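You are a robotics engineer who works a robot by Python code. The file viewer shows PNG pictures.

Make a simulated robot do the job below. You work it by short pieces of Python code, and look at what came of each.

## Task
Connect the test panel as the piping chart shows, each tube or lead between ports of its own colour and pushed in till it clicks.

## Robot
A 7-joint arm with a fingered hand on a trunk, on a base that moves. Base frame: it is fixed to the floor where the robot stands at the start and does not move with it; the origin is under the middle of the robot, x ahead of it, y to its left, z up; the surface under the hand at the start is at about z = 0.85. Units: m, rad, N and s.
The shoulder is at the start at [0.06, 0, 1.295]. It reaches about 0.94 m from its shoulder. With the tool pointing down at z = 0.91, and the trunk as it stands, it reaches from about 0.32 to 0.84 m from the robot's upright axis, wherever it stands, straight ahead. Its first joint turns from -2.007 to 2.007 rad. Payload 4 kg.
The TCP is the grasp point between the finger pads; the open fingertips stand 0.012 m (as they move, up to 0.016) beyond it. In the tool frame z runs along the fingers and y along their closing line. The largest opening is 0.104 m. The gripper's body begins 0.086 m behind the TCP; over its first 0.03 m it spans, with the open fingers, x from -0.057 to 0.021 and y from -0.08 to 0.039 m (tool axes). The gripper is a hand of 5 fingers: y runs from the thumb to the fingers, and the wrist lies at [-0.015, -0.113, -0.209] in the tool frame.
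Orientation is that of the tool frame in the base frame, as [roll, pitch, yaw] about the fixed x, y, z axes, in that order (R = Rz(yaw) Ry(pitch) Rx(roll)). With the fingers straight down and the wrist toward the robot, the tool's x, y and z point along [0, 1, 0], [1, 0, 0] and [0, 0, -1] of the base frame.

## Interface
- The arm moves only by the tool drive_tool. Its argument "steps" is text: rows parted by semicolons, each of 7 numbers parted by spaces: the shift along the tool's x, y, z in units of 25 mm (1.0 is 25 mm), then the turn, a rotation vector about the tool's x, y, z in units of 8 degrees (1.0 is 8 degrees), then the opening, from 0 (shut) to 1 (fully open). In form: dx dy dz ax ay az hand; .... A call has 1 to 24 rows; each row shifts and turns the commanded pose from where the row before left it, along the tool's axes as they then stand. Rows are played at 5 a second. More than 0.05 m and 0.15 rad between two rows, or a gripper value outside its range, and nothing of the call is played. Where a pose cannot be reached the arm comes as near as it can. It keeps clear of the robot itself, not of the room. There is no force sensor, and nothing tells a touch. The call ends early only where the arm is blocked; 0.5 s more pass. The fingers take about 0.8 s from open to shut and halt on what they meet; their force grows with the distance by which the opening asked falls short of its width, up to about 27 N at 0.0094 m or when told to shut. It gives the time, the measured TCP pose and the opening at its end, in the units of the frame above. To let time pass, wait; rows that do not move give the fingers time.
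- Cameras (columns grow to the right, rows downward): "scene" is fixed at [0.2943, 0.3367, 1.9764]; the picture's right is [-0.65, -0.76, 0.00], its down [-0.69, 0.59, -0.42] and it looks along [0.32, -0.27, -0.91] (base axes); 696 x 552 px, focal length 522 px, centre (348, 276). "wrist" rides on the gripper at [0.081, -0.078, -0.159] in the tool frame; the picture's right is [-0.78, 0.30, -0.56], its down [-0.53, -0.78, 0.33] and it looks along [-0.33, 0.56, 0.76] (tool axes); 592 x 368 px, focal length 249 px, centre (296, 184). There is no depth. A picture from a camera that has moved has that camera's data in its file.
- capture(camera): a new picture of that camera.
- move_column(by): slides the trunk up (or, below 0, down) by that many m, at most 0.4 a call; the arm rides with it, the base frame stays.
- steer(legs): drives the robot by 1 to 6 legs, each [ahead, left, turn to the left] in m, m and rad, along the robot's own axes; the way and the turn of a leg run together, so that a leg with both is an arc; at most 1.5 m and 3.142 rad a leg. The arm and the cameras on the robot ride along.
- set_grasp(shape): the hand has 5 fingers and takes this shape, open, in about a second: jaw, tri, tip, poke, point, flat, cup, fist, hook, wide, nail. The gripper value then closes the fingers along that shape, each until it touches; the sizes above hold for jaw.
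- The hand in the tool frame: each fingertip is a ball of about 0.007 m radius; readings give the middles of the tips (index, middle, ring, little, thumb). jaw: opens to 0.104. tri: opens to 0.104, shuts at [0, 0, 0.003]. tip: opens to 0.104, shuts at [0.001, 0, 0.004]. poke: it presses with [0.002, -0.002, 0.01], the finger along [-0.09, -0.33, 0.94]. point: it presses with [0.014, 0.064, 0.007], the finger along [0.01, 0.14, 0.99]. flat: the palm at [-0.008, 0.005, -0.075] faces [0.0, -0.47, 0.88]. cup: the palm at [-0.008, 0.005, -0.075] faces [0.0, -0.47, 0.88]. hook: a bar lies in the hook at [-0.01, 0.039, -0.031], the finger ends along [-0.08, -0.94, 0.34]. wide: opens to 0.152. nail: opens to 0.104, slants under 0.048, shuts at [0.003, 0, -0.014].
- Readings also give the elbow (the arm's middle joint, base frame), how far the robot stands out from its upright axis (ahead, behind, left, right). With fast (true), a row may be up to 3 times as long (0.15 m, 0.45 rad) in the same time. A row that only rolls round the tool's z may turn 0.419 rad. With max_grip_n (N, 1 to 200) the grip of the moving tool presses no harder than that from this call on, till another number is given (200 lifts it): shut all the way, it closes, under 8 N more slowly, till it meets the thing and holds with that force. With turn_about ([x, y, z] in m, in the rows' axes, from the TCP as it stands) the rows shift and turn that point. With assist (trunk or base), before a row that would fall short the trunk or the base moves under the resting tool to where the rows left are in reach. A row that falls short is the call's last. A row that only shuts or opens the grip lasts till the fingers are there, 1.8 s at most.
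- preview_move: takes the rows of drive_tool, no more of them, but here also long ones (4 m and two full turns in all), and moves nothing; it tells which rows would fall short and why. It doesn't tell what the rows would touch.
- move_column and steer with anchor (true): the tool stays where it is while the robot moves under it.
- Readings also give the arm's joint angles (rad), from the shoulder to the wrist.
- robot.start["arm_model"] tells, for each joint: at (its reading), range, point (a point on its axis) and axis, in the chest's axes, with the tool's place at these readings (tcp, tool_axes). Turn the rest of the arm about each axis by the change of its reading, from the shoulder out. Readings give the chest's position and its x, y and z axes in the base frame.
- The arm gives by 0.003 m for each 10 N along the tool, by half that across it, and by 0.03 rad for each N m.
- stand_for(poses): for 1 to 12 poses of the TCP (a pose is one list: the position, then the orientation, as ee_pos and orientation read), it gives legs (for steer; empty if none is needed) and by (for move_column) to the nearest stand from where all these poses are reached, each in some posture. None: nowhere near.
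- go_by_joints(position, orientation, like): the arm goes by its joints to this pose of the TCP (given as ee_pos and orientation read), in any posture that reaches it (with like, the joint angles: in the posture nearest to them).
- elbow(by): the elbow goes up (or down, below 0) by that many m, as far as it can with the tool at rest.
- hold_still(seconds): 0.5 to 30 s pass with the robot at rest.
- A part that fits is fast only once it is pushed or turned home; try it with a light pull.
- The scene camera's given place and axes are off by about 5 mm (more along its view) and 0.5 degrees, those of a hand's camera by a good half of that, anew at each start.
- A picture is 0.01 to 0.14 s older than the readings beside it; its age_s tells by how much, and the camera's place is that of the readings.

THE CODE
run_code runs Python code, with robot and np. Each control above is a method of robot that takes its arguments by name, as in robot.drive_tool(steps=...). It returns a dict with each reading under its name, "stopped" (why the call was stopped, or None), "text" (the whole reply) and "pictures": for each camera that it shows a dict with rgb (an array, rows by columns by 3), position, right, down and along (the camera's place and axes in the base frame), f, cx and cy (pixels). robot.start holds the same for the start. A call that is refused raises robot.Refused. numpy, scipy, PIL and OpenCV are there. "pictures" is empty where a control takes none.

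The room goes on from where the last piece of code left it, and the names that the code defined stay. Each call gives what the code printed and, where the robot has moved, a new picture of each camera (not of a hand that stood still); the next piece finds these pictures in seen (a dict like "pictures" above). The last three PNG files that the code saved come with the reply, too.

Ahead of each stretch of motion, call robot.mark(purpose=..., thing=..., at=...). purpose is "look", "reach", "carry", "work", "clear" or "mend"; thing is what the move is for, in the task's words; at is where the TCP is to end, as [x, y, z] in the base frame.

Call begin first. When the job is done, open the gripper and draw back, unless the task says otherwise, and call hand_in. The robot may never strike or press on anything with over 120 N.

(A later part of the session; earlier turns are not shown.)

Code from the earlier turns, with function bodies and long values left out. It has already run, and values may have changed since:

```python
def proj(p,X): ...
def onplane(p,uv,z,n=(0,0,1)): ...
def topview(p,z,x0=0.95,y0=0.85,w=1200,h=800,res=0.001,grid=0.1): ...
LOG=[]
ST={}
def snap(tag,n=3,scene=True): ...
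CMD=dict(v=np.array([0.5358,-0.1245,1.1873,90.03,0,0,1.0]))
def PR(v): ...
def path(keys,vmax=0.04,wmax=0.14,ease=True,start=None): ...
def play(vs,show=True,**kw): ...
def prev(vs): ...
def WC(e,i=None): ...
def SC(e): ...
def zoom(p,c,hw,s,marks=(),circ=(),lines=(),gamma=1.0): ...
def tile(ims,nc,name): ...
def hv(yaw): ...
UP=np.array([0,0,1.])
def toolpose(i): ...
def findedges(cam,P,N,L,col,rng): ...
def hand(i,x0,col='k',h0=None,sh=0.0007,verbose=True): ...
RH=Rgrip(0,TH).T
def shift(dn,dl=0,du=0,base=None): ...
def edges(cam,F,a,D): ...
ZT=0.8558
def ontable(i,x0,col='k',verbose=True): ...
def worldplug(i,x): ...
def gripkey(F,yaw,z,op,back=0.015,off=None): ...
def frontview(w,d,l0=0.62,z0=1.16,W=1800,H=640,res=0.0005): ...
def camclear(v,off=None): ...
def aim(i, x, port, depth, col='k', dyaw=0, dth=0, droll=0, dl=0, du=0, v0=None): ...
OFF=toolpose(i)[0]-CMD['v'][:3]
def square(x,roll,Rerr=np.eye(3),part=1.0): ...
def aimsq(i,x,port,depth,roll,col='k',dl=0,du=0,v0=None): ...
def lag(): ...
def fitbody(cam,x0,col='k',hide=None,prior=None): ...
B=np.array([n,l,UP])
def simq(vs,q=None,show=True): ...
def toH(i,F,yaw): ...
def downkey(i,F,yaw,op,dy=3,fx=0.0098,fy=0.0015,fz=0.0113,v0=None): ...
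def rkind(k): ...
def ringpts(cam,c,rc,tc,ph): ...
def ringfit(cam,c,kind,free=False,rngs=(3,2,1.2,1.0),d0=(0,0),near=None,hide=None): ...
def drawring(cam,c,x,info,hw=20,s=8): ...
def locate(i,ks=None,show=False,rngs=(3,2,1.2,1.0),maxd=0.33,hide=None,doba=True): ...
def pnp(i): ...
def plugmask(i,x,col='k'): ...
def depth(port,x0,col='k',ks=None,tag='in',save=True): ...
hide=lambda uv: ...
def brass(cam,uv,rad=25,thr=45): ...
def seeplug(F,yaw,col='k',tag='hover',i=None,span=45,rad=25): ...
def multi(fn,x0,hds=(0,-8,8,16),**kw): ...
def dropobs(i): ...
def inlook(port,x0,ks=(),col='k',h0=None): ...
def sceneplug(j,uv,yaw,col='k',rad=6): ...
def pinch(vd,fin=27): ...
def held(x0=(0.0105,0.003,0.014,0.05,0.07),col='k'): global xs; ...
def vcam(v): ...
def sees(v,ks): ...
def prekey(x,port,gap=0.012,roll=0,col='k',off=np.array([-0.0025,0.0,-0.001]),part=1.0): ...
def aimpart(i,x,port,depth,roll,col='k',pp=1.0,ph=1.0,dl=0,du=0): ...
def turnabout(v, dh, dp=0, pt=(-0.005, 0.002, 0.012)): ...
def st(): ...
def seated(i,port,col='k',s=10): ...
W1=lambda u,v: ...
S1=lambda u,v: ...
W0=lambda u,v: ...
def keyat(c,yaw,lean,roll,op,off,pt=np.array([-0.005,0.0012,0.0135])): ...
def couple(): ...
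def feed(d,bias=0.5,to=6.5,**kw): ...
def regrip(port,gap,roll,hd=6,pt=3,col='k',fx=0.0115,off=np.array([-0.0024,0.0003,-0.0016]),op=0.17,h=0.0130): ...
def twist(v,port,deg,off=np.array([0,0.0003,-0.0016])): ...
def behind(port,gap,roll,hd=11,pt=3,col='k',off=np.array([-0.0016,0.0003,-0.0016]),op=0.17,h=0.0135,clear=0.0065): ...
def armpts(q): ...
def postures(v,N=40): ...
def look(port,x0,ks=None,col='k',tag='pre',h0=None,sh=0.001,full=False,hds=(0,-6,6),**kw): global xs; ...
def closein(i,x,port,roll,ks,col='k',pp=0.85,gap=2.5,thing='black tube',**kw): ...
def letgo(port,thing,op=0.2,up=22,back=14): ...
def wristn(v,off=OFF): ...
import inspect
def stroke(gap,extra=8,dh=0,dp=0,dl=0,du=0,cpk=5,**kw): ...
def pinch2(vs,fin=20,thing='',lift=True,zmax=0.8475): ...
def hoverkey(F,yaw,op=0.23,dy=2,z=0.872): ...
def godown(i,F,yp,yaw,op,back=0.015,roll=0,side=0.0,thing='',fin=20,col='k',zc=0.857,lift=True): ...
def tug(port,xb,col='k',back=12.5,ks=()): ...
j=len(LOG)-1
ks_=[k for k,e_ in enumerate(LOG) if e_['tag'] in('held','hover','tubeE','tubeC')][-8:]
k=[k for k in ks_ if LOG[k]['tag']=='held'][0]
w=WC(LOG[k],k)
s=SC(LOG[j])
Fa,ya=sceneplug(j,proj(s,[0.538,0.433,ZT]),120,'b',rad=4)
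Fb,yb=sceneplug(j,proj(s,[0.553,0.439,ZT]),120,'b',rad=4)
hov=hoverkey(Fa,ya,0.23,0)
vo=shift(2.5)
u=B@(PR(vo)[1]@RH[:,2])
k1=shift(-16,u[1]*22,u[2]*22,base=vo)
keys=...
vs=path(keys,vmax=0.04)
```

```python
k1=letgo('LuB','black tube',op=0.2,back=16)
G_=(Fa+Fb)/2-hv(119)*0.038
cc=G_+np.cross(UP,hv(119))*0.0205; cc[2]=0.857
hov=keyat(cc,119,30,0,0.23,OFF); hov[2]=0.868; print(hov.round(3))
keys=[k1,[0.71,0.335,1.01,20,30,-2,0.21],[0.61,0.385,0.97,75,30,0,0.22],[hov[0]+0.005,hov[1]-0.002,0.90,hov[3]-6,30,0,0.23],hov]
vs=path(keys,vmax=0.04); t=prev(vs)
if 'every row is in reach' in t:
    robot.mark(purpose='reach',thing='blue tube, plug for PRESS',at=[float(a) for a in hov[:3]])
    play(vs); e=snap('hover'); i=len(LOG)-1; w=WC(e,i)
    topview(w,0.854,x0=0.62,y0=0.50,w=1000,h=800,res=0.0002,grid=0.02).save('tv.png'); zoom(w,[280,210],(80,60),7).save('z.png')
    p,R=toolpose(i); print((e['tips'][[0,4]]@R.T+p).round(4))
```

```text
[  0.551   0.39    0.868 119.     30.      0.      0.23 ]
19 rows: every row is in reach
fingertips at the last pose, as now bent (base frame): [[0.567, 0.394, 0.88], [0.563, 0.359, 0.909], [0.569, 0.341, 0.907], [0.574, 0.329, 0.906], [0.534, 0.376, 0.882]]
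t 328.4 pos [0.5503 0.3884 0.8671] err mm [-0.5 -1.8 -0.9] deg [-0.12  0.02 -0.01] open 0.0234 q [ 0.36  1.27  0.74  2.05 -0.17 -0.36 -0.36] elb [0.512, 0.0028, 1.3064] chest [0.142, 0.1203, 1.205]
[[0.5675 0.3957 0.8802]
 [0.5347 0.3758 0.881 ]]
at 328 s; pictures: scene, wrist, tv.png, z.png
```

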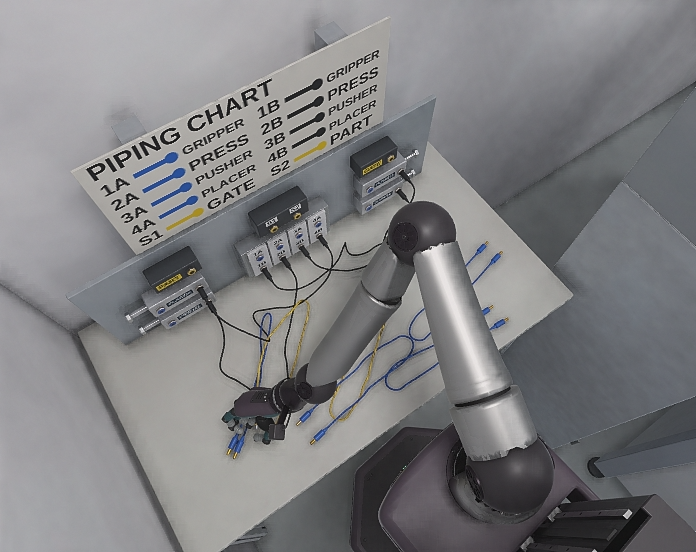

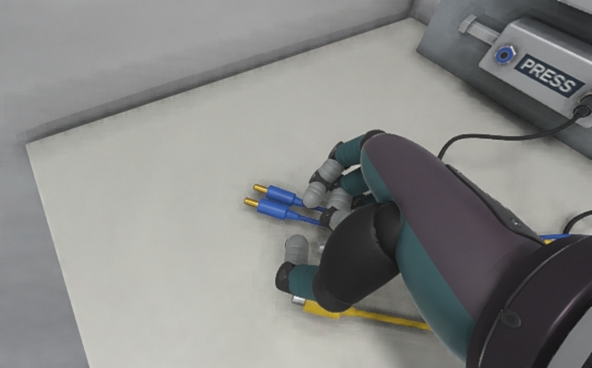

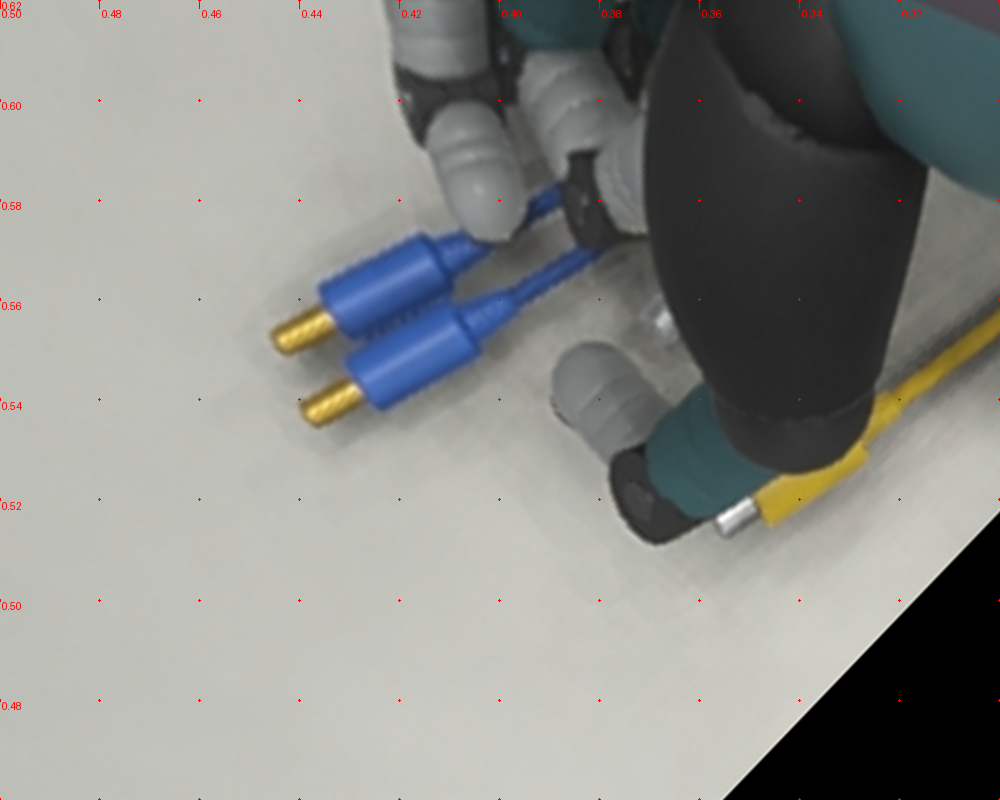

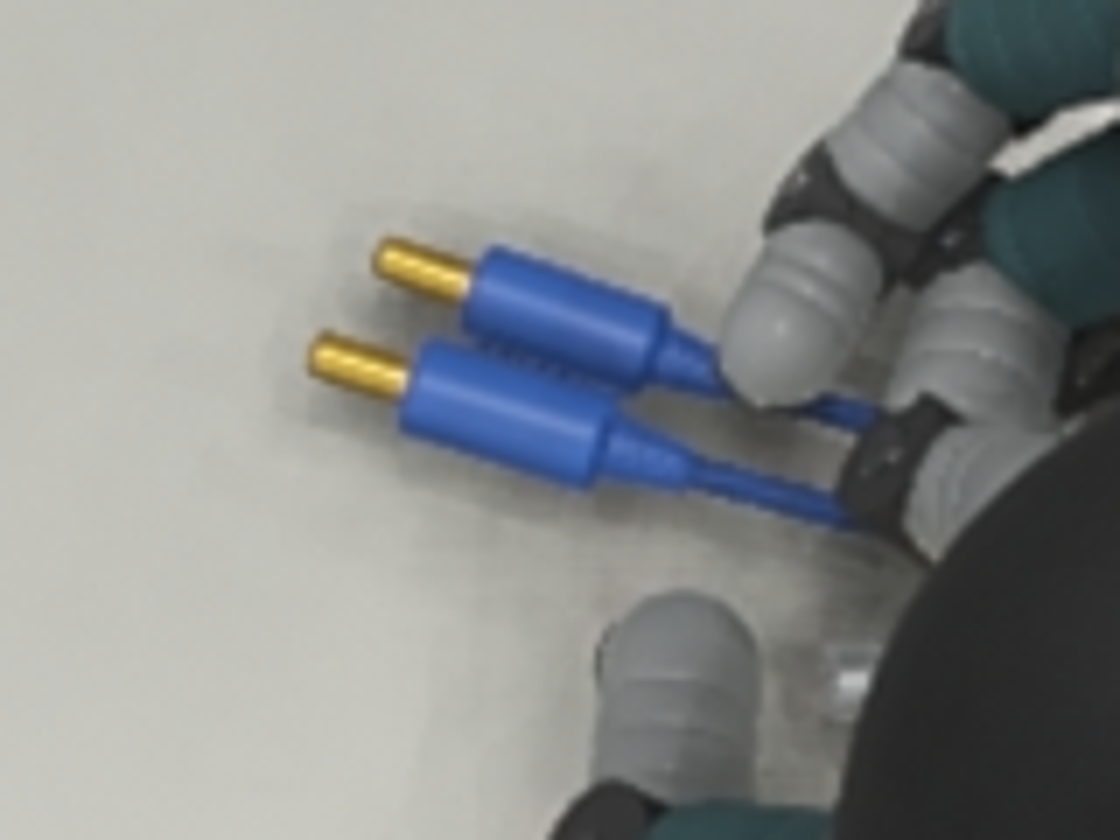

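```python
off=p-CMD['v'][:3]; IT=np.array([-0.0048,-0.0193,0.013])
a1=keyat([0.570,0.396,0.8585],119,30,6,0.23,off,pt=IT); a0=a1.copy(); a0[2]+=0.012
a2=a1.copy(); a2[:2]+=[-0.031,-0.004]
Fg=np.array([0.520,0.420,ZT]); h2=hoverkey(Fg,112,0.23,2,z=0.870)
print(a1.round(4),h2.round(4))
robot.mark(purpose='work',thing='blue tube: part its two touching plugs',at=[float(a) for a in a2[:3]])
vs=path([a0,a1],vmax=0.012); vs+=path([a2],vmax=0.008,start=a1); a3=a2.copy(); a3[2]+=0.016; a3[:2]+=[0.003,0.003]; vs+=path([a3,h2],vmax=0.015,start=a2)
t=prev(vs)
if 'every row is in reach' in t:
    play(vs); e=snap('hover'); i=len(LOG)-1; w=WC(e,i)
    topview(w,0.854,x0=0.62,y0=0.50,w=1000,h=800,res=0.0002,grid=0.02).save('tv.png')
```

```text
[  0.5519   0.3902   0.8489 119.      30.       6.       0.23  ] [  0.5278   0.4099   0.87   114.      30.       0.       0.23  ]
14 rows: every row is in reach
fingertips at the last pose, as now bent (base frame): [[0.545, 0.413, 0.883], [0.535, 0.379, 0.905], [0.54, 0.361, 0.904], [0.544, 0.349, 0.905], [0.51, 0.396, 0.883]]
t 331.8 pos [0.5252 0.4082 0.8684] err mm [-2.6 -1.7 -1.6] deg [-0.23  0.15  0.04] open 0.0236 q [ 0.25  1.26  0.73  2.12 -0.05 -0.55 -0.32] elb [0.5203, 0.0339, 1.3132] chest [0.1403, 0.1203, 1.205]
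at 332 s; pictures: scene, wrist, tv.png
```

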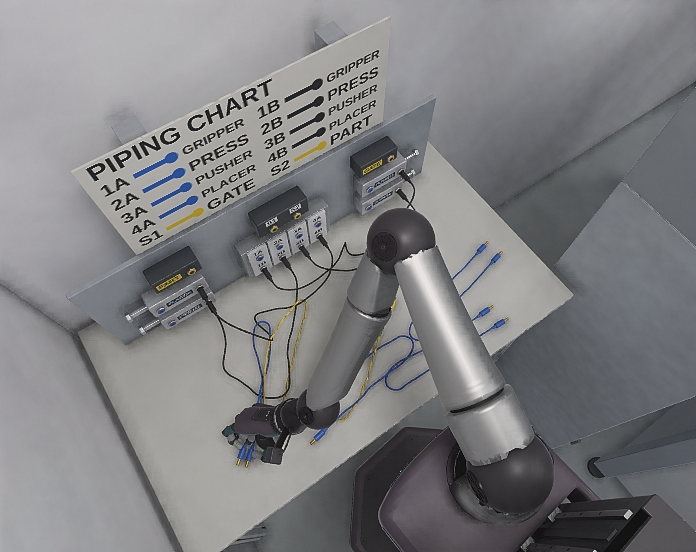

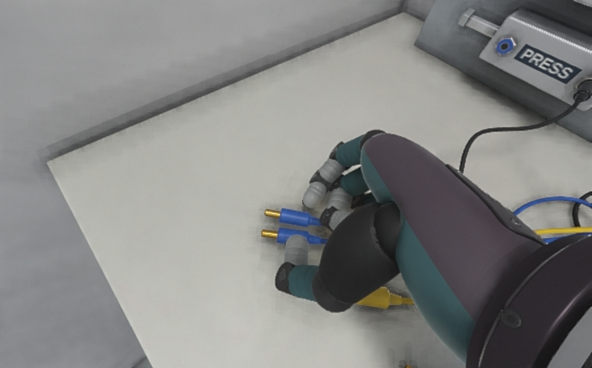

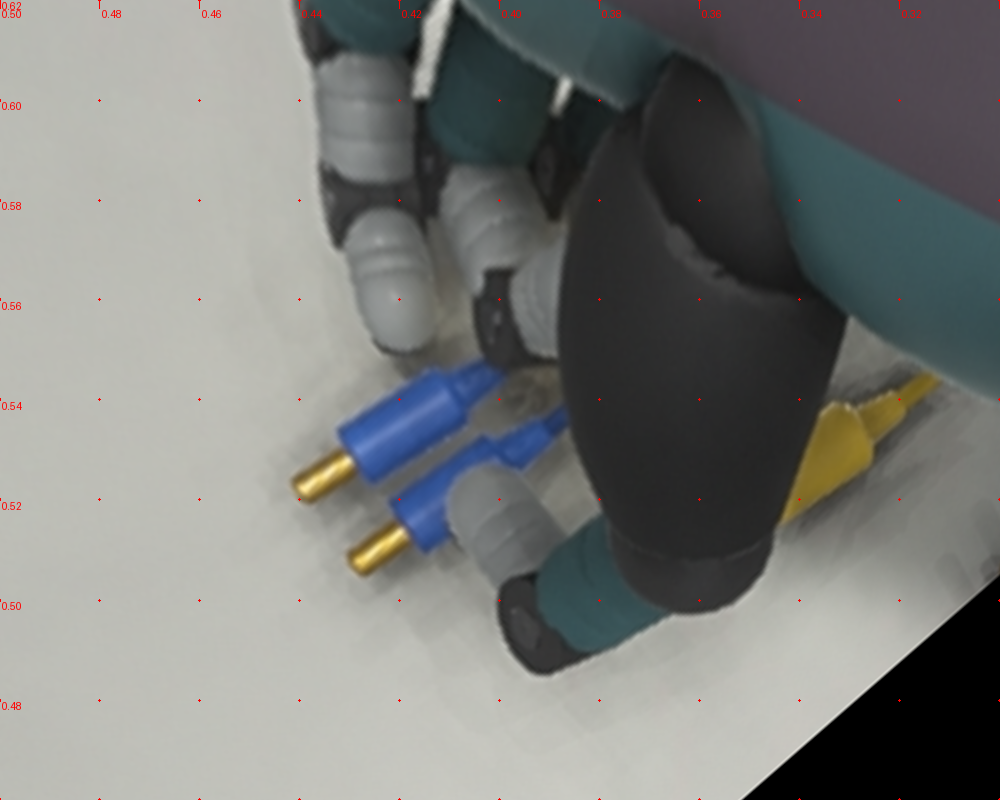

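```python
xa,info=multi(lambda u:ontable(i,u,'b'),toH(i,[0.5155,0.418,ZT],122),hds=(0,)); Fa,ya=worldplug(i,xa)
xb_,info=multi(lambda u:ontable(i,u,'b'),toH(i,[0.529,0.428,ZT],122),hds=(0,)); Fb,yb=worldplug(i,xb_); print(Fa,ya,Fb,yb)
p,R=toolpose(i); off=p-CMD['v'][:3]
g=Fa-hv(ya)*0.043-np.cross(UP,hv(ya))*0.004; g[2]=0.859; print(g)
a1=keyat(g,106,30,3,0.23,off,pt=IT); a0=a1.copy(); a0[2]+=0.013
a2=a1.copy(); a2[:2]+=[-0.029,-0.009]
Fg=Fa+[-0.025,-0.006,0]; h2=hoverkey(Fg,116,0.23,0,z=0.870)
robot.mark(purpose='mend',thing='blue tube: part its two touching plugs',at=[float(a) for a in a2[:3]])
vs=path([a0,a1],vmax=0.014); vs+=path([a2],vmax=0.009,start=a1); a3=a2.copy(); a3[2]+=0.016; a3[:2]+=[0.003,0.003]; vs+=path([a3,h2],vmax=0.015,start=a2)
t=prev(vs)
if 'every row is in reach' in t and abs(Fa[0]-0.5155)<0.003:
    play(vs); e=snap('hover'); i=len(LOG)-1; w=WC(e,i)
    topview(w,0.854,x0=0.60,y0=0.50,w=1000,h=800,res=0.0002,grid=0.02).save('tv.png')
```

```text
fit [ 11.9   5.7 -13.9] [10.4  0. ] {'end': (5, 0.75), 'body': (19, -0.04), 'front': (6, 0.05), 'tip': (11, 0.33), 'rim': (5, -0.37), 'rear': (3, 0.08)}
fit [ 15.7 -11.2 -13.8] [7.5 0. ] {'end': (5, 0.34), 'body': (32, 0.1), 'front': (6, 0.04), 'tip': (16, 0.67), 'rim': (5, -0.31), 'rear': (3, 0.05)}
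[0.5141 0.4185 0.8558] 124.34223201790235 [0.528  0.4288 0.8558] 121.45593677265815
[0.5416 0.3853 0.859 ]
15 rows: every row is in reach
fingertips at the last pose, as now bent (base frame): [[0.515, 0.405, 0.882], [0.506, 0.372, 0.905], [0.511, 0.354, 0.904], [0.516, 0.342, 0.905], [0.48, 0.388, 0.883]]
t 335.3 pos [0.4947 0.4011 0.8703] err mm [-2.9 -1.7  0.3] deg [ 0.   -0.09  0.04] open 0.0236 q [ 0.27  1.27  0.72  2.2  -0.1  -0.61 -0.34] elb [0.5243, 0.0319, 1.3086] chest [0.1417, 0.12, 1.2036]
at 335 s; pictures: scene, wrist, tv.png
```

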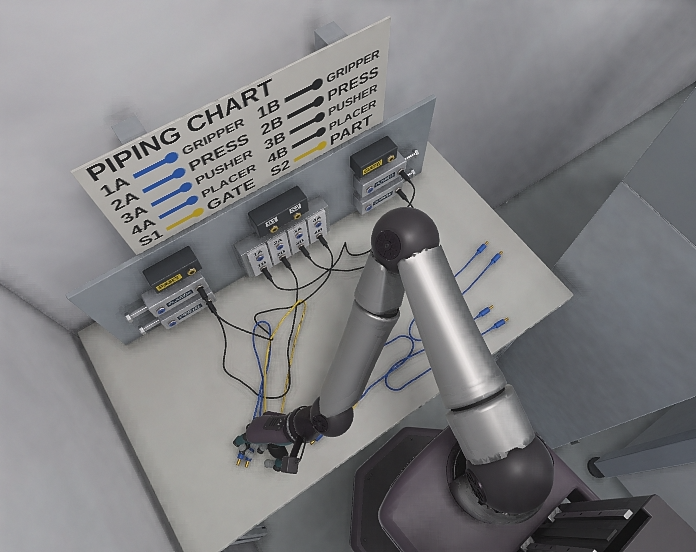

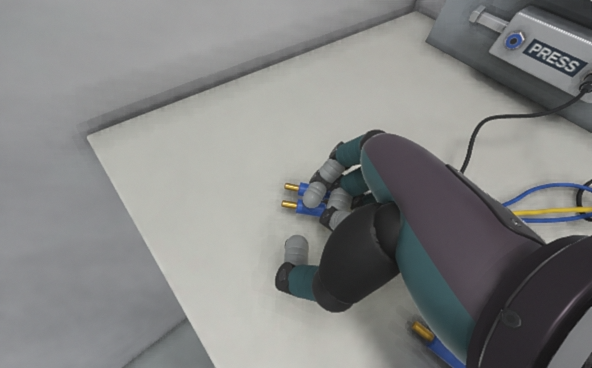

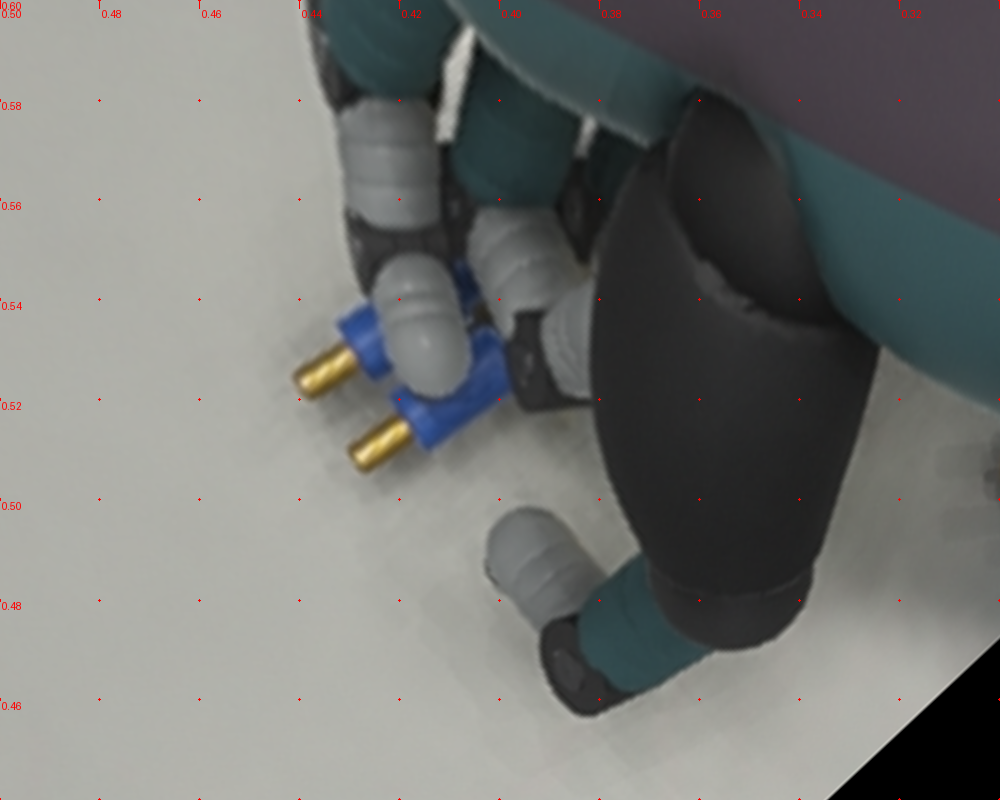

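```python
i0=i-1
for k in (i0,i):
    w=WC(LOG[k],k); o=[]
    for F_,y_ in ((Fa,ya),(Fb,yb)):
        c=brass(w,proj(w,F_+hv(y_)*0.00675),8); o.append(onplane(w,c,ZT).round(4))
    print(k,o)
tile([zoom(SC(LOG[k]),[265,390],(50,85),5) for k in (i0-1,i0,i)],3,'s.png')
```

```text
179 [array([0.5096, 0.424 , 0.8558]), array([0.524 , 0.4347, 0.8558])]
180 [array([0.5103, 0.4234, 0.8558]), array([0.5247, 0.434 , 0.8558])]
at 335 s; pictures: s.png
```

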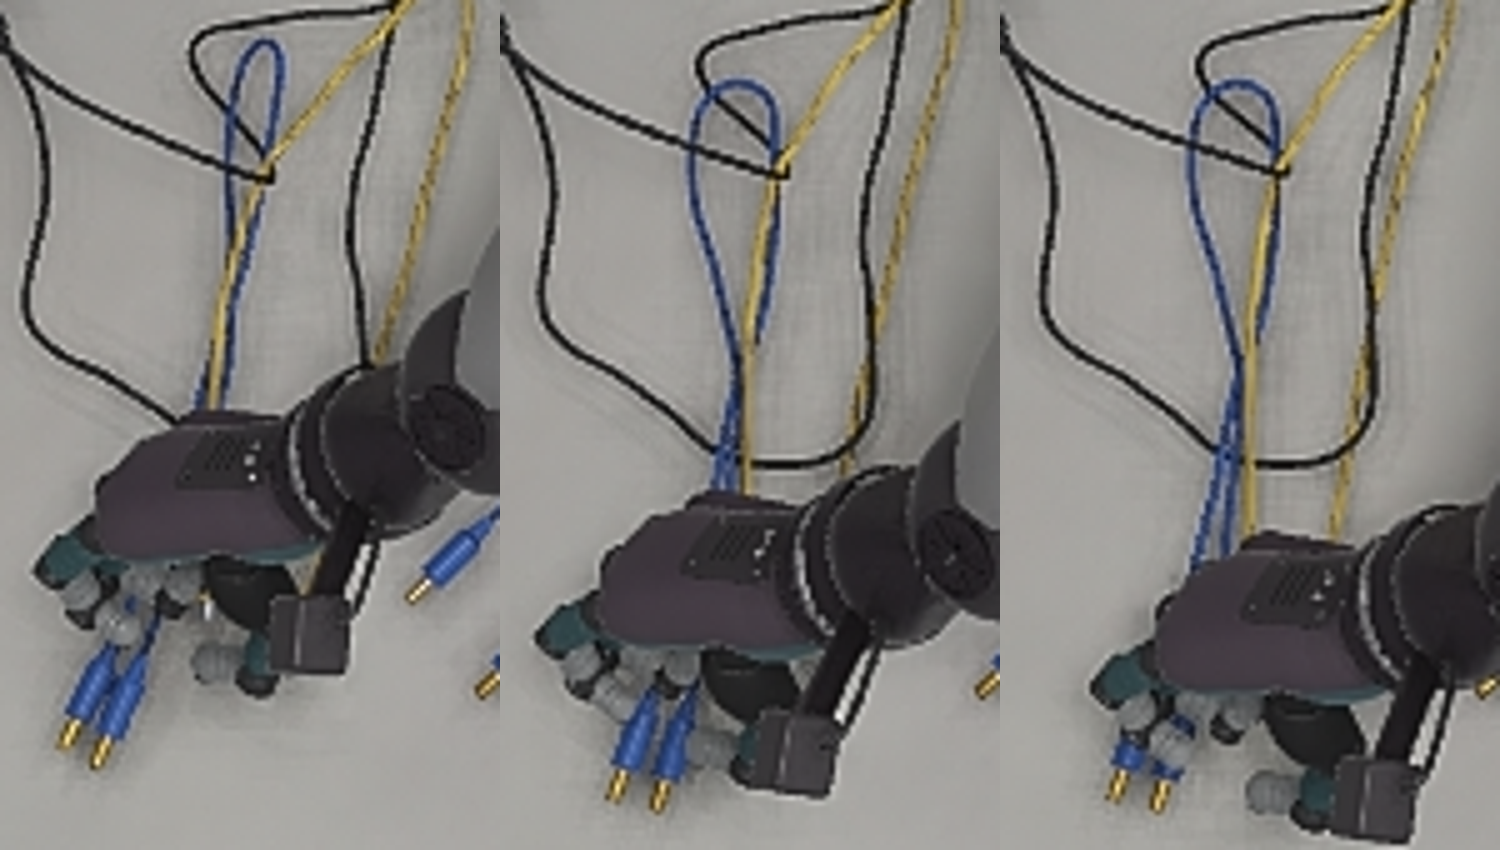

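```python
p,R=toolpose(i); off=np.array([-0.0022,-0.0012,-0.0003])
Fa2=Fa+np.array([0.0004,-0.0003,0])
g=Fa2-hv(123)*0.039-np.cross(UP,hv(123))*0.0055; g[2]=0.8572; print(g)
a1=keyat(g,108,30,3,0.23,off,pt=IT); a0=a1.copy(); a0[2]+=0.016
robot.mark(purpose='mend',thing='blue tube: part its two touching plugs',at=[float(a) for a in a1[:3]])
play(path([a0,a1],vmax=0.016)); e=snap('gap'); i=len(LOG)-1; w=WC(e,i); p,R=toolpose(i); print((e['tips'][[0,4]]@R.T+p).round(4))
zoom(w,[290,205],(70,50),8,gamma=0.8).save('z.png')
```

```text
[0.5403 0.3885 0.8572]
t 336.8 pos [0.5229 0.3877 0.8524] err mm [ 0.8 -0.4  6.9] deg [-1.27 -1.52  0.32] open 0.0236 q [ 0.24  1.27  0.68  2.15  0.   -0.65 -0.3 ] elb [0.5269, 0.0415, 1.3049] chest [0.1404, 0.1209, 1.2044]
[[0.5404 0.3904 0.8666]
 [0.5047 0.3784 0.8683]]
at 337 s; pictures: scene, wrist, z.png
```

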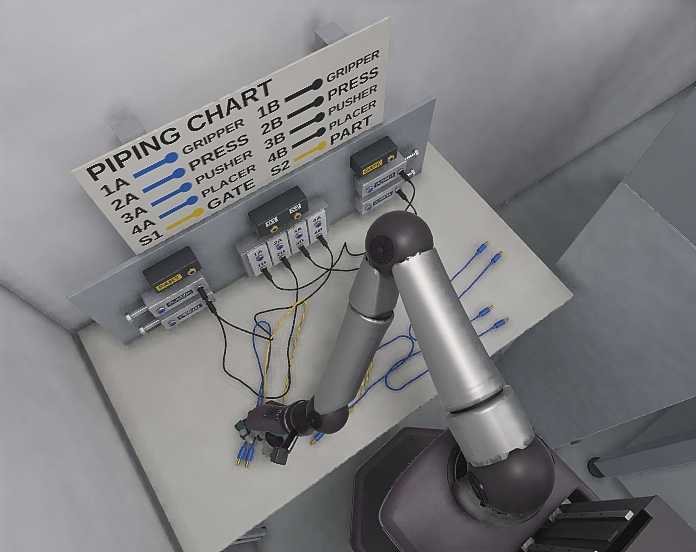

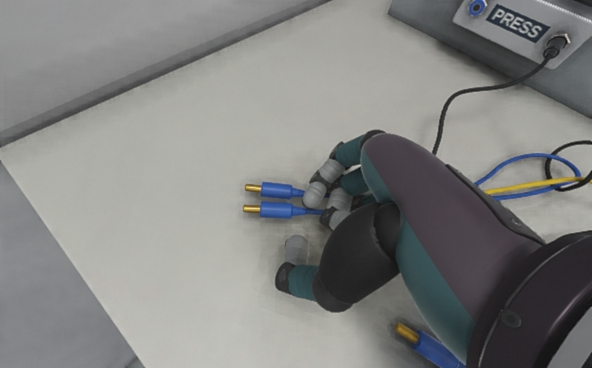

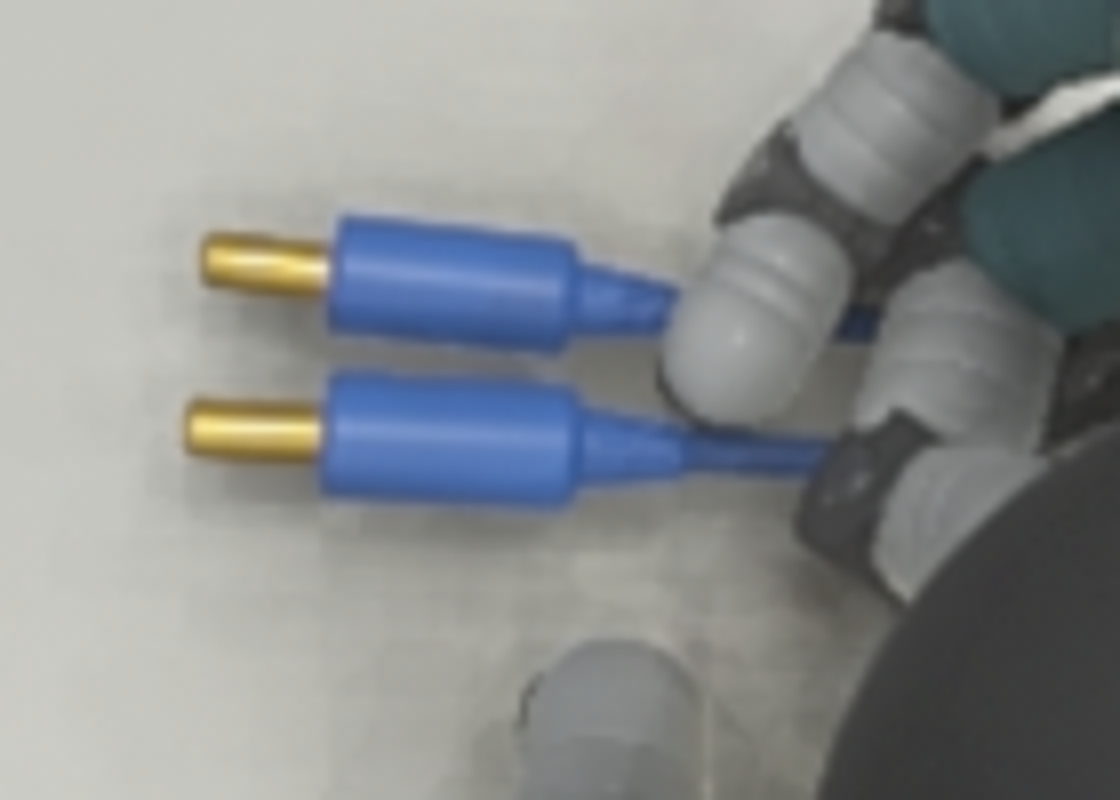

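```python
a1=keyat(g+[0,0.0005,0],110,13,3,0.23,off,pt=IT); a0=keyat(g+[0,0.0005,0.007],109,20,3,0.23,off,pt=IT)
play(path([a0,a1],vmax=0.016)); e=snap('gap'); i=len(LOG)-1; w=WC(e,i); p,R=toolpose(i); print((e['tips'][[0,4]]@R.T+p).round(4))
zoom(w,[290,205],(70,50),8,gamma=0.8).save('z.png')
```

```text
t 338.3 pos [0.5217 0.3829 0.8442] err mm [-1.8 -1.2 -0.5] deg [ 0.17  0.11 -0.03] open 0.0236 q [-0.06  1.11  0.55  2.14  0.34 -0.68 -0.42] elb [0.5112, 0.1403, 1.3631] chest [0.1414, 0.1212, 1.2048]
[[0.5402 0.3872 0.859 ]
 [0.5048 0.3743 0.8615]]
at 339 s; pictures: scene, wrist, z.png
```

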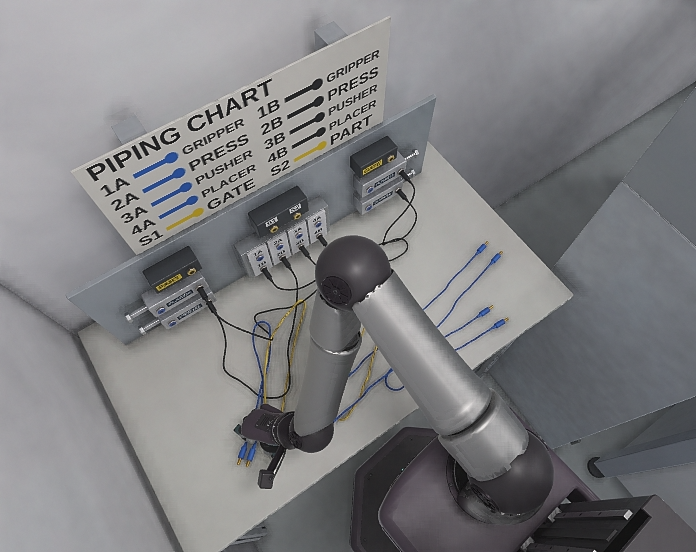

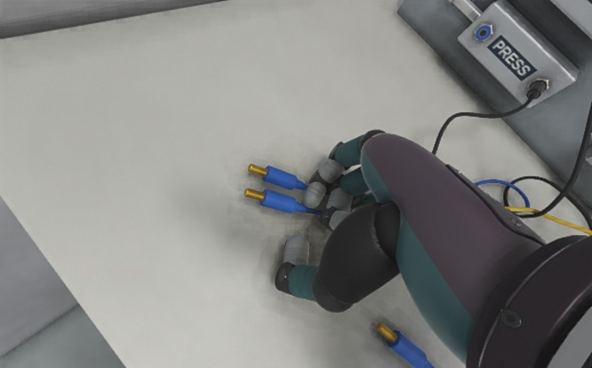

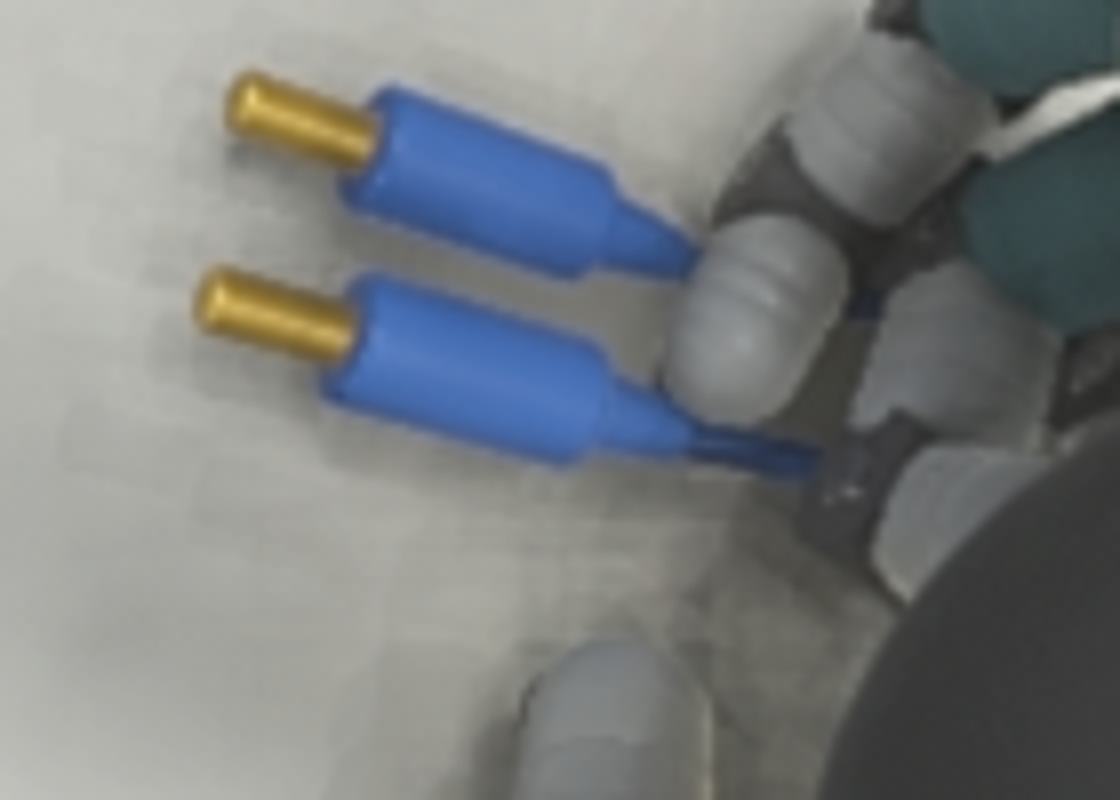

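```python
a2=a1.copy(); a2[:2]+=0.033*hv(203)[:2]; a2[2]+=0.0003
robot.mark(purpose='mend',thing='blue tube: part its two touching plugs',at=[float(a) for a in a2[:3]])
play(path([a2],vmax=0.009)); e=snap('swept'); i=len(LOG)-1; w=WC(e,i); p,R=toolpose(i); print((e['tips'][[0,4]]@R.T+p).round(4))
topview(w,0.855,x0=0.58,y0=0.48,w=1000,h=700,res=0.0002,grid=0.02).save('tv.png')
```

```text
t 340.0 pos [0.4915 0.3706 0.8453] err mm [-1.6 -0.6  0.3] deg [ 0.22  0.13 -0.09] open 0.0235 q [-0.04  1.13  0.56  2.23  0.3  -0.78 -0.4 ] elb [0.5142, 0.1323, 1.3537] chest [0.1413, 0.1205, 1.2059]
[[0.508  0.3769 0.8598]
 [0.4727 0.364  0.8622]]
at 340 s; pictures: scene, wrist, tv.png
```

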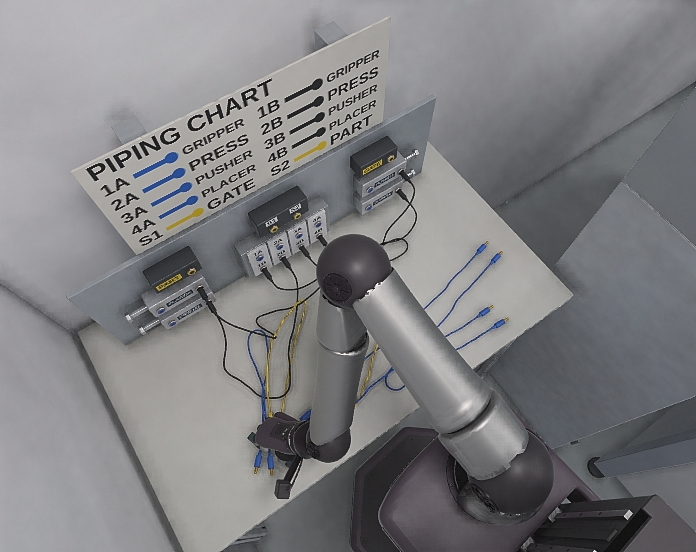

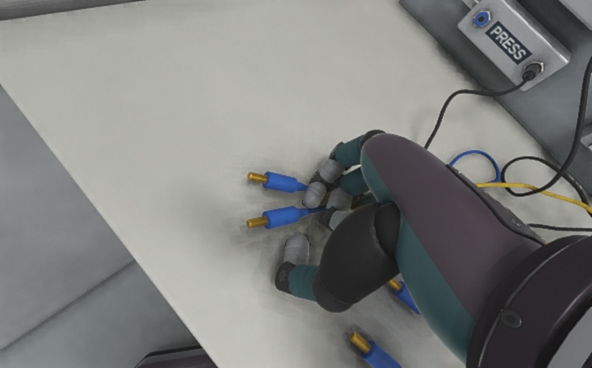

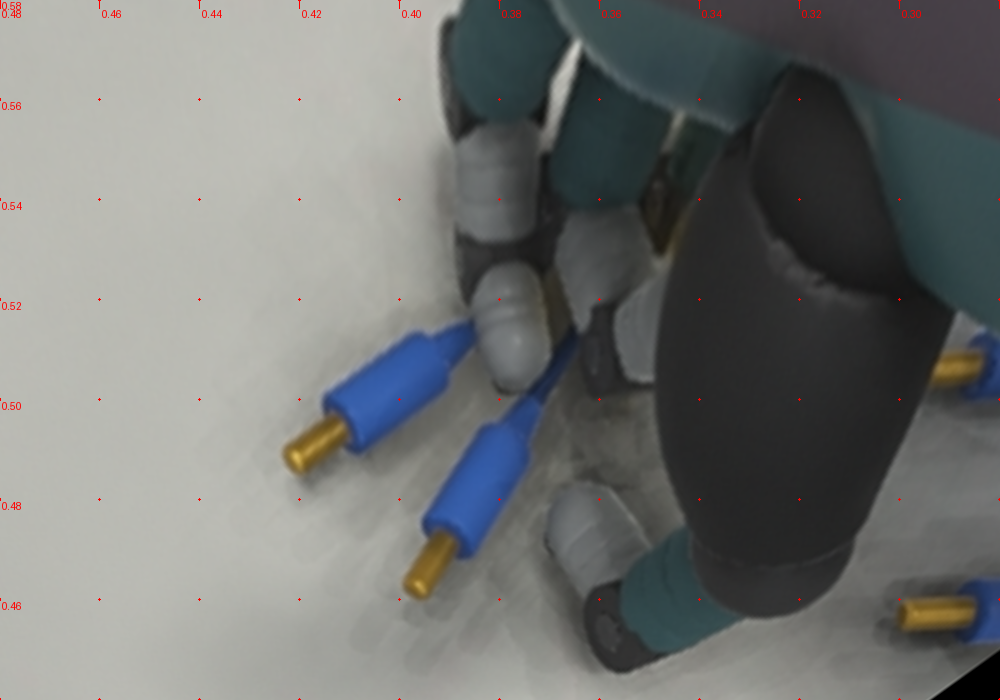

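```python
g0=np.array([0.5098,0.3765,0.8578])
p,R=toolpose(i); gi=CMD['v'][:3]+off+PR(CMD['v'])[1]@RH@IT; print(gi)
b1=keyat(gi+0.006*hv(45)+[0,0,0.0005],110,12,19,0.23,off,pt=IT); b2=keyat(gi+0.066*hv(45)+[0,0,0.0005],110,12,19,0.23,off,pt=IT)
b3=keyat(gi+0.058*hv(48)+[0,0,0.022],114,20,10,0.23,off,pt=IT)
robot.mark(purpose='mend',thing='blue tube: part its two touching plugs',at=[float(a) for a in b2[:3]])
vs=path([b1,b2],vmax=0.013); vs+=[b2]+path([b3],vmax=0.015,start=b2); t=prev(vs)
if 'every row is in reach' in t:
    play(vs); e=snap('swept'); i=len(LOG)-1; w=WC(e,i); p,R=toolpose(i); print((e['tips'][[0,4]]@R.T+p).round(4))
    topview(w,0.855,x0=0.61,y0=0.50,w=1000,h=850,res=0.0002,grid=0.02).save('tv.png')
```

```text
[0.5099 0.3761 0.8575]
12 rows: every row is in reach
fingertips at the last pose, as now bent (base frame): [[0.549, 0.419, 0.879], [0.541, 0.392, 0.91], [0.546, 0.375, 0.913], [0.551, 0.363, 0.916], [0.514, 0.403, 0.887]]
t 343.3 pos [0.5276 0.4121 0.8666] err mm [-2.8 -1.9 -3.1] deg [0.02 0.19 0.14] open 0.0245 q [ 0.01  1.07  0.64  2.04  0.49 -0.37 -0.58] elb [0.5038, 0.1138, 1.3762] chest [0.1415, 0.1211, 1.2031]
[[0.5478 0.4198 0.88  ]
 [0.514  0.4046 0.887 ]]
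at 343 s; pictures: scene, wrist, tv.png
```

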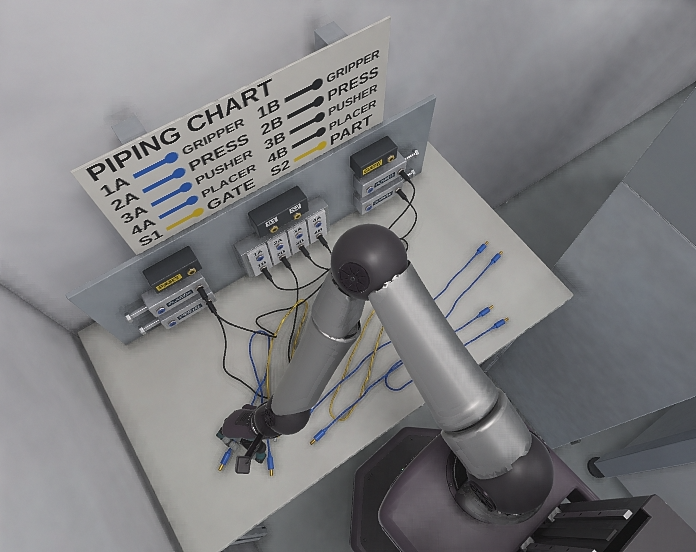

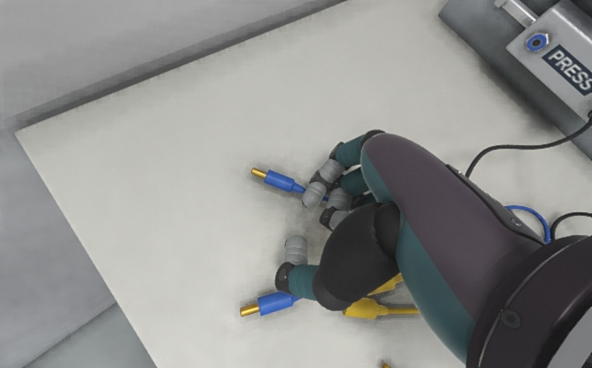

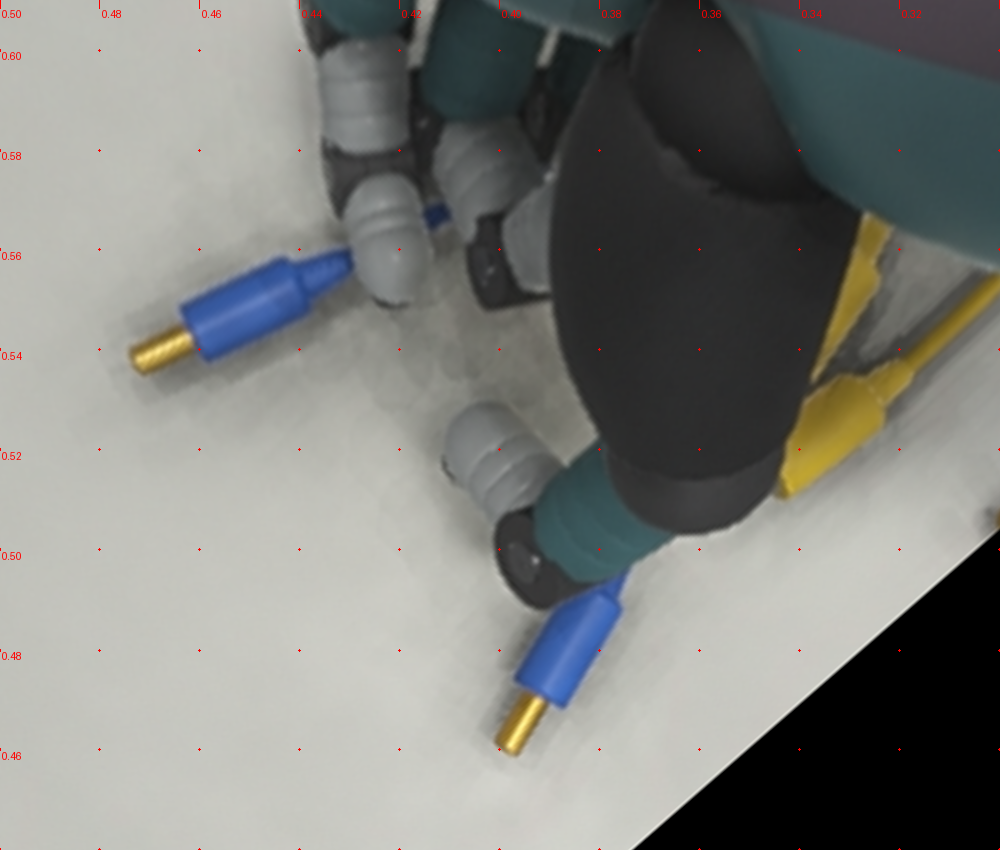

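```python
x,info=multi(lambda u:ontable(i,u,'b'),toH(i,[0.543,0.461,ZT],113),hds=(0,)); F2,y2=worldplug(i,x); print(F2,y2)
off=np.array([-0.0023,-0.0012,-0.0008])
c=F2-hv(y2)*0.015; c[2]=0.857
vd=keyat(c,y2,30,0,0.23,off); v1=vd.copy(); v1[2]+=0.018
vs=path([v1,vd],vmax=0.016); t=prev(vs)
if 'every row is in reach' in t and np.linalg.norm(F2[:2]-[0.543,0.461])<0.003:
    robot.mark(purpose='reach',thing='blue tube, plug for PRESS',at=[float(a) for a in vd[:3]])
    if pinch2(vs,20): i,x=held((0.0095,0.0023,0.012,0.0,0.03),'b')
```

```text
fit [ 37.2 -35.1  -0.7] [0.7 9.8] {'end': (5, 0.41), 'body': (32, -0.12), 'front': (6, -0.14), 'tip': (15, 0.52), 'rim': (5, -0.34), 'rear': (4, -0.36)}
[0.543  0.4612 0.8558] 114.85242868312571
6 rows: every row is in reach
fingertips at the last pose, as now bent (base frame): [[0.568, 0.456, 0.857], [0.558, 0.423, 0.88], [0.563, 0.405, 0.879], [0.568, 0.393, 0.879], [0.533, 0.439, 0.858]]
t 344.9 pos [0.5481 0.4537 0.8439] err mm [-2.5 -0.2 -0.4] deg [ 0.06  0.33 -0.1 ] open 0.0244 q [ 0.21  1.42  0.81  1.96  0.11 -0.52 -0.56] elb [0.5391, 0.0446, 1.2636] chest [0.1416, 0.1203, 1.2052]
t 347.1 pos [0.5489 0.4522 0.8602] err mm [-1.7 -1.7 -2.1] deg [-0.08  0.38 -0.1 ] open 0.0055 q [ 0.21  1.36  0.82  1.98  0.14 -0.51 -0.55] elb [0.5359, 0.0508, 1.282] chest [0.1416, 0.1205, 1.2051]
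fit [ 9.2  1.9 10.1] [ 2.9 -1.3] {'end': (5, -0.04), 'body': (7, 0.07), 'front': (6, 0.15), 'tip': (16, 1.01), 'rim': (5, -0.17), 'rear': (6, -0.02)}
tips [[-2.6, -9.3, 13.3], [-4.4, 13.0, 14.7]] op 0.0055
at 347 s; pictures: scene, wrist, fit.png
```

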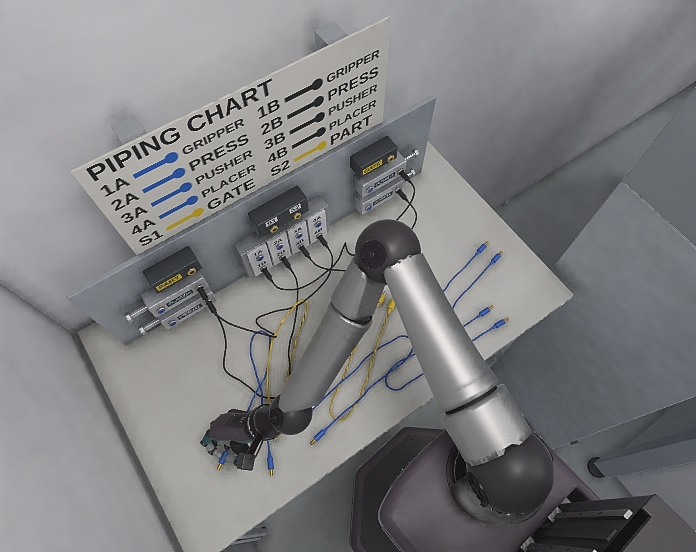

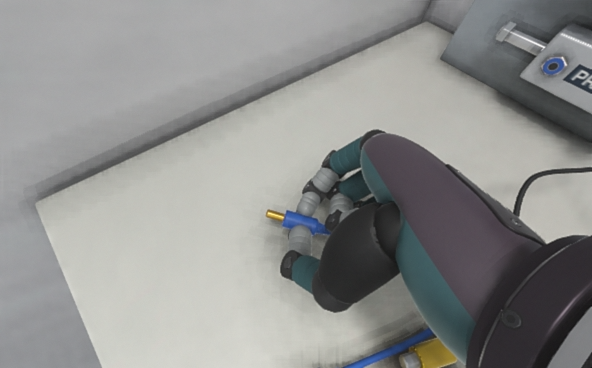

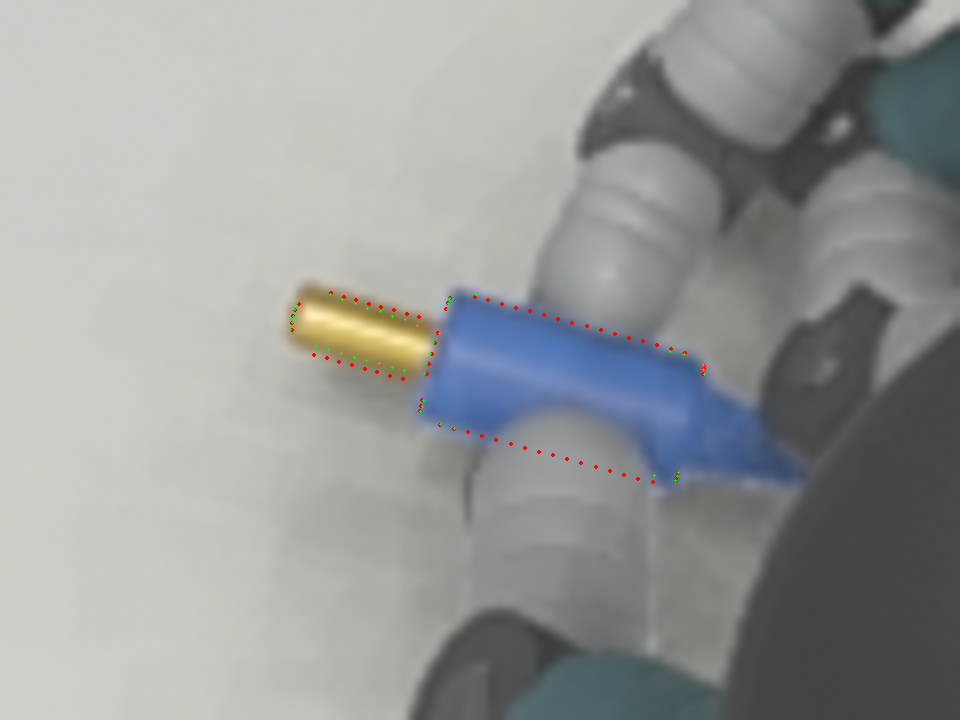

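```python
src=inspect.getsource(findedges).replace("'b':{'tip':'yel','end':'yel','rim':'nr'}","'b':{'tip':'nb','end':'nb','rim':'nr'}"); exec(src)
x,info=multi(lambda u:hand(i,u,'b',h0=0.0118,sh=0.002),x,hds=(0,)); xs=x.copy(); xs[2]=x[2]-0.0105*np.sin(x[4])
for ro in (0,-5,-10,5):
    pk=prekey(x,'LlA',0.008,ro,'b'); print(ro,pk.round(4),camclear(shift(25,base=pk)),sees(pk,['LlA','LuA','PART']))
pk=prekey(x,'LlA',0.008,-3,'b')
keys=[[0.56,0.452,0.89,108,30,0,0],[0.63,0.435,0.93,62,30,0,0],[0.725,0.395,0.925,10,30,-2,0],shift(-28,0,3,base=pk),pk]
vs=path(keys,vmax=0.035); t=prev(vs); print(simq(vs,show=False)[-1].round(2),max(wristn(v)[0] for v in vs),min(camclear(v) for v in vs))
```

```text
fit [ 9.3  2.6 11.9] [3.6 1.9] {'end': (5, -0.04), 'body': (6, -0.02), 'front': (6, 0.27), 'tip': (16, 0.0), 'rim': (5, -0.23), 'rear': (6, -0.01)}
0 [ 0.8057  0.3747  0.9044 -9.7722 28.0686  0.      0.    ] 34.6 {'LlA': ([259, 211], 0.18, 0.14), 'LuA': ([259, 139], 0.12, 0.21), 'PART': None}
-5 [ 0.8056  0.3737  0.9046 -9.7859 28.3832 -5.      0.    ] 34.6 {'LlA': ([259, 211], 0.18, 0.14), 'LuA': ([263, 130], 0.12, 0.21), 'PART': None}
-10 [  0.8055   0.3727   0.9049  -9.8276  28.7027 -10.       0.    ] 34.6 {'LlA': ([259, 211], 0.18, 0.14), 'LuA': ([267, 123], 0.13, 0.2), 'PART': None}
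5 [ 0.8058  0.3757  0.9042 -9.7859 27.754   5.      0.    ] 34.6 {'LlA': ([259, 211], 0.18, 0.14), 'LuA': ([254, 150], 0.11, 0.22), 'PART': None}
18 rows: every row is in reach
fingertips at the last pose, as now bent (base frame): [[0.8, 0.365, 0.917], [0.77, 0.385, 0.949], [0.754, 0.391, 0.948], [0.741, 0.392, 0.948], [0.801, 0.387, 0.918]]
[-0.51  1.47  0.44  0.67  1.9  -1.54 -0.22] 0.653 59.6
at 347 s; pictures: scene, wrist
```

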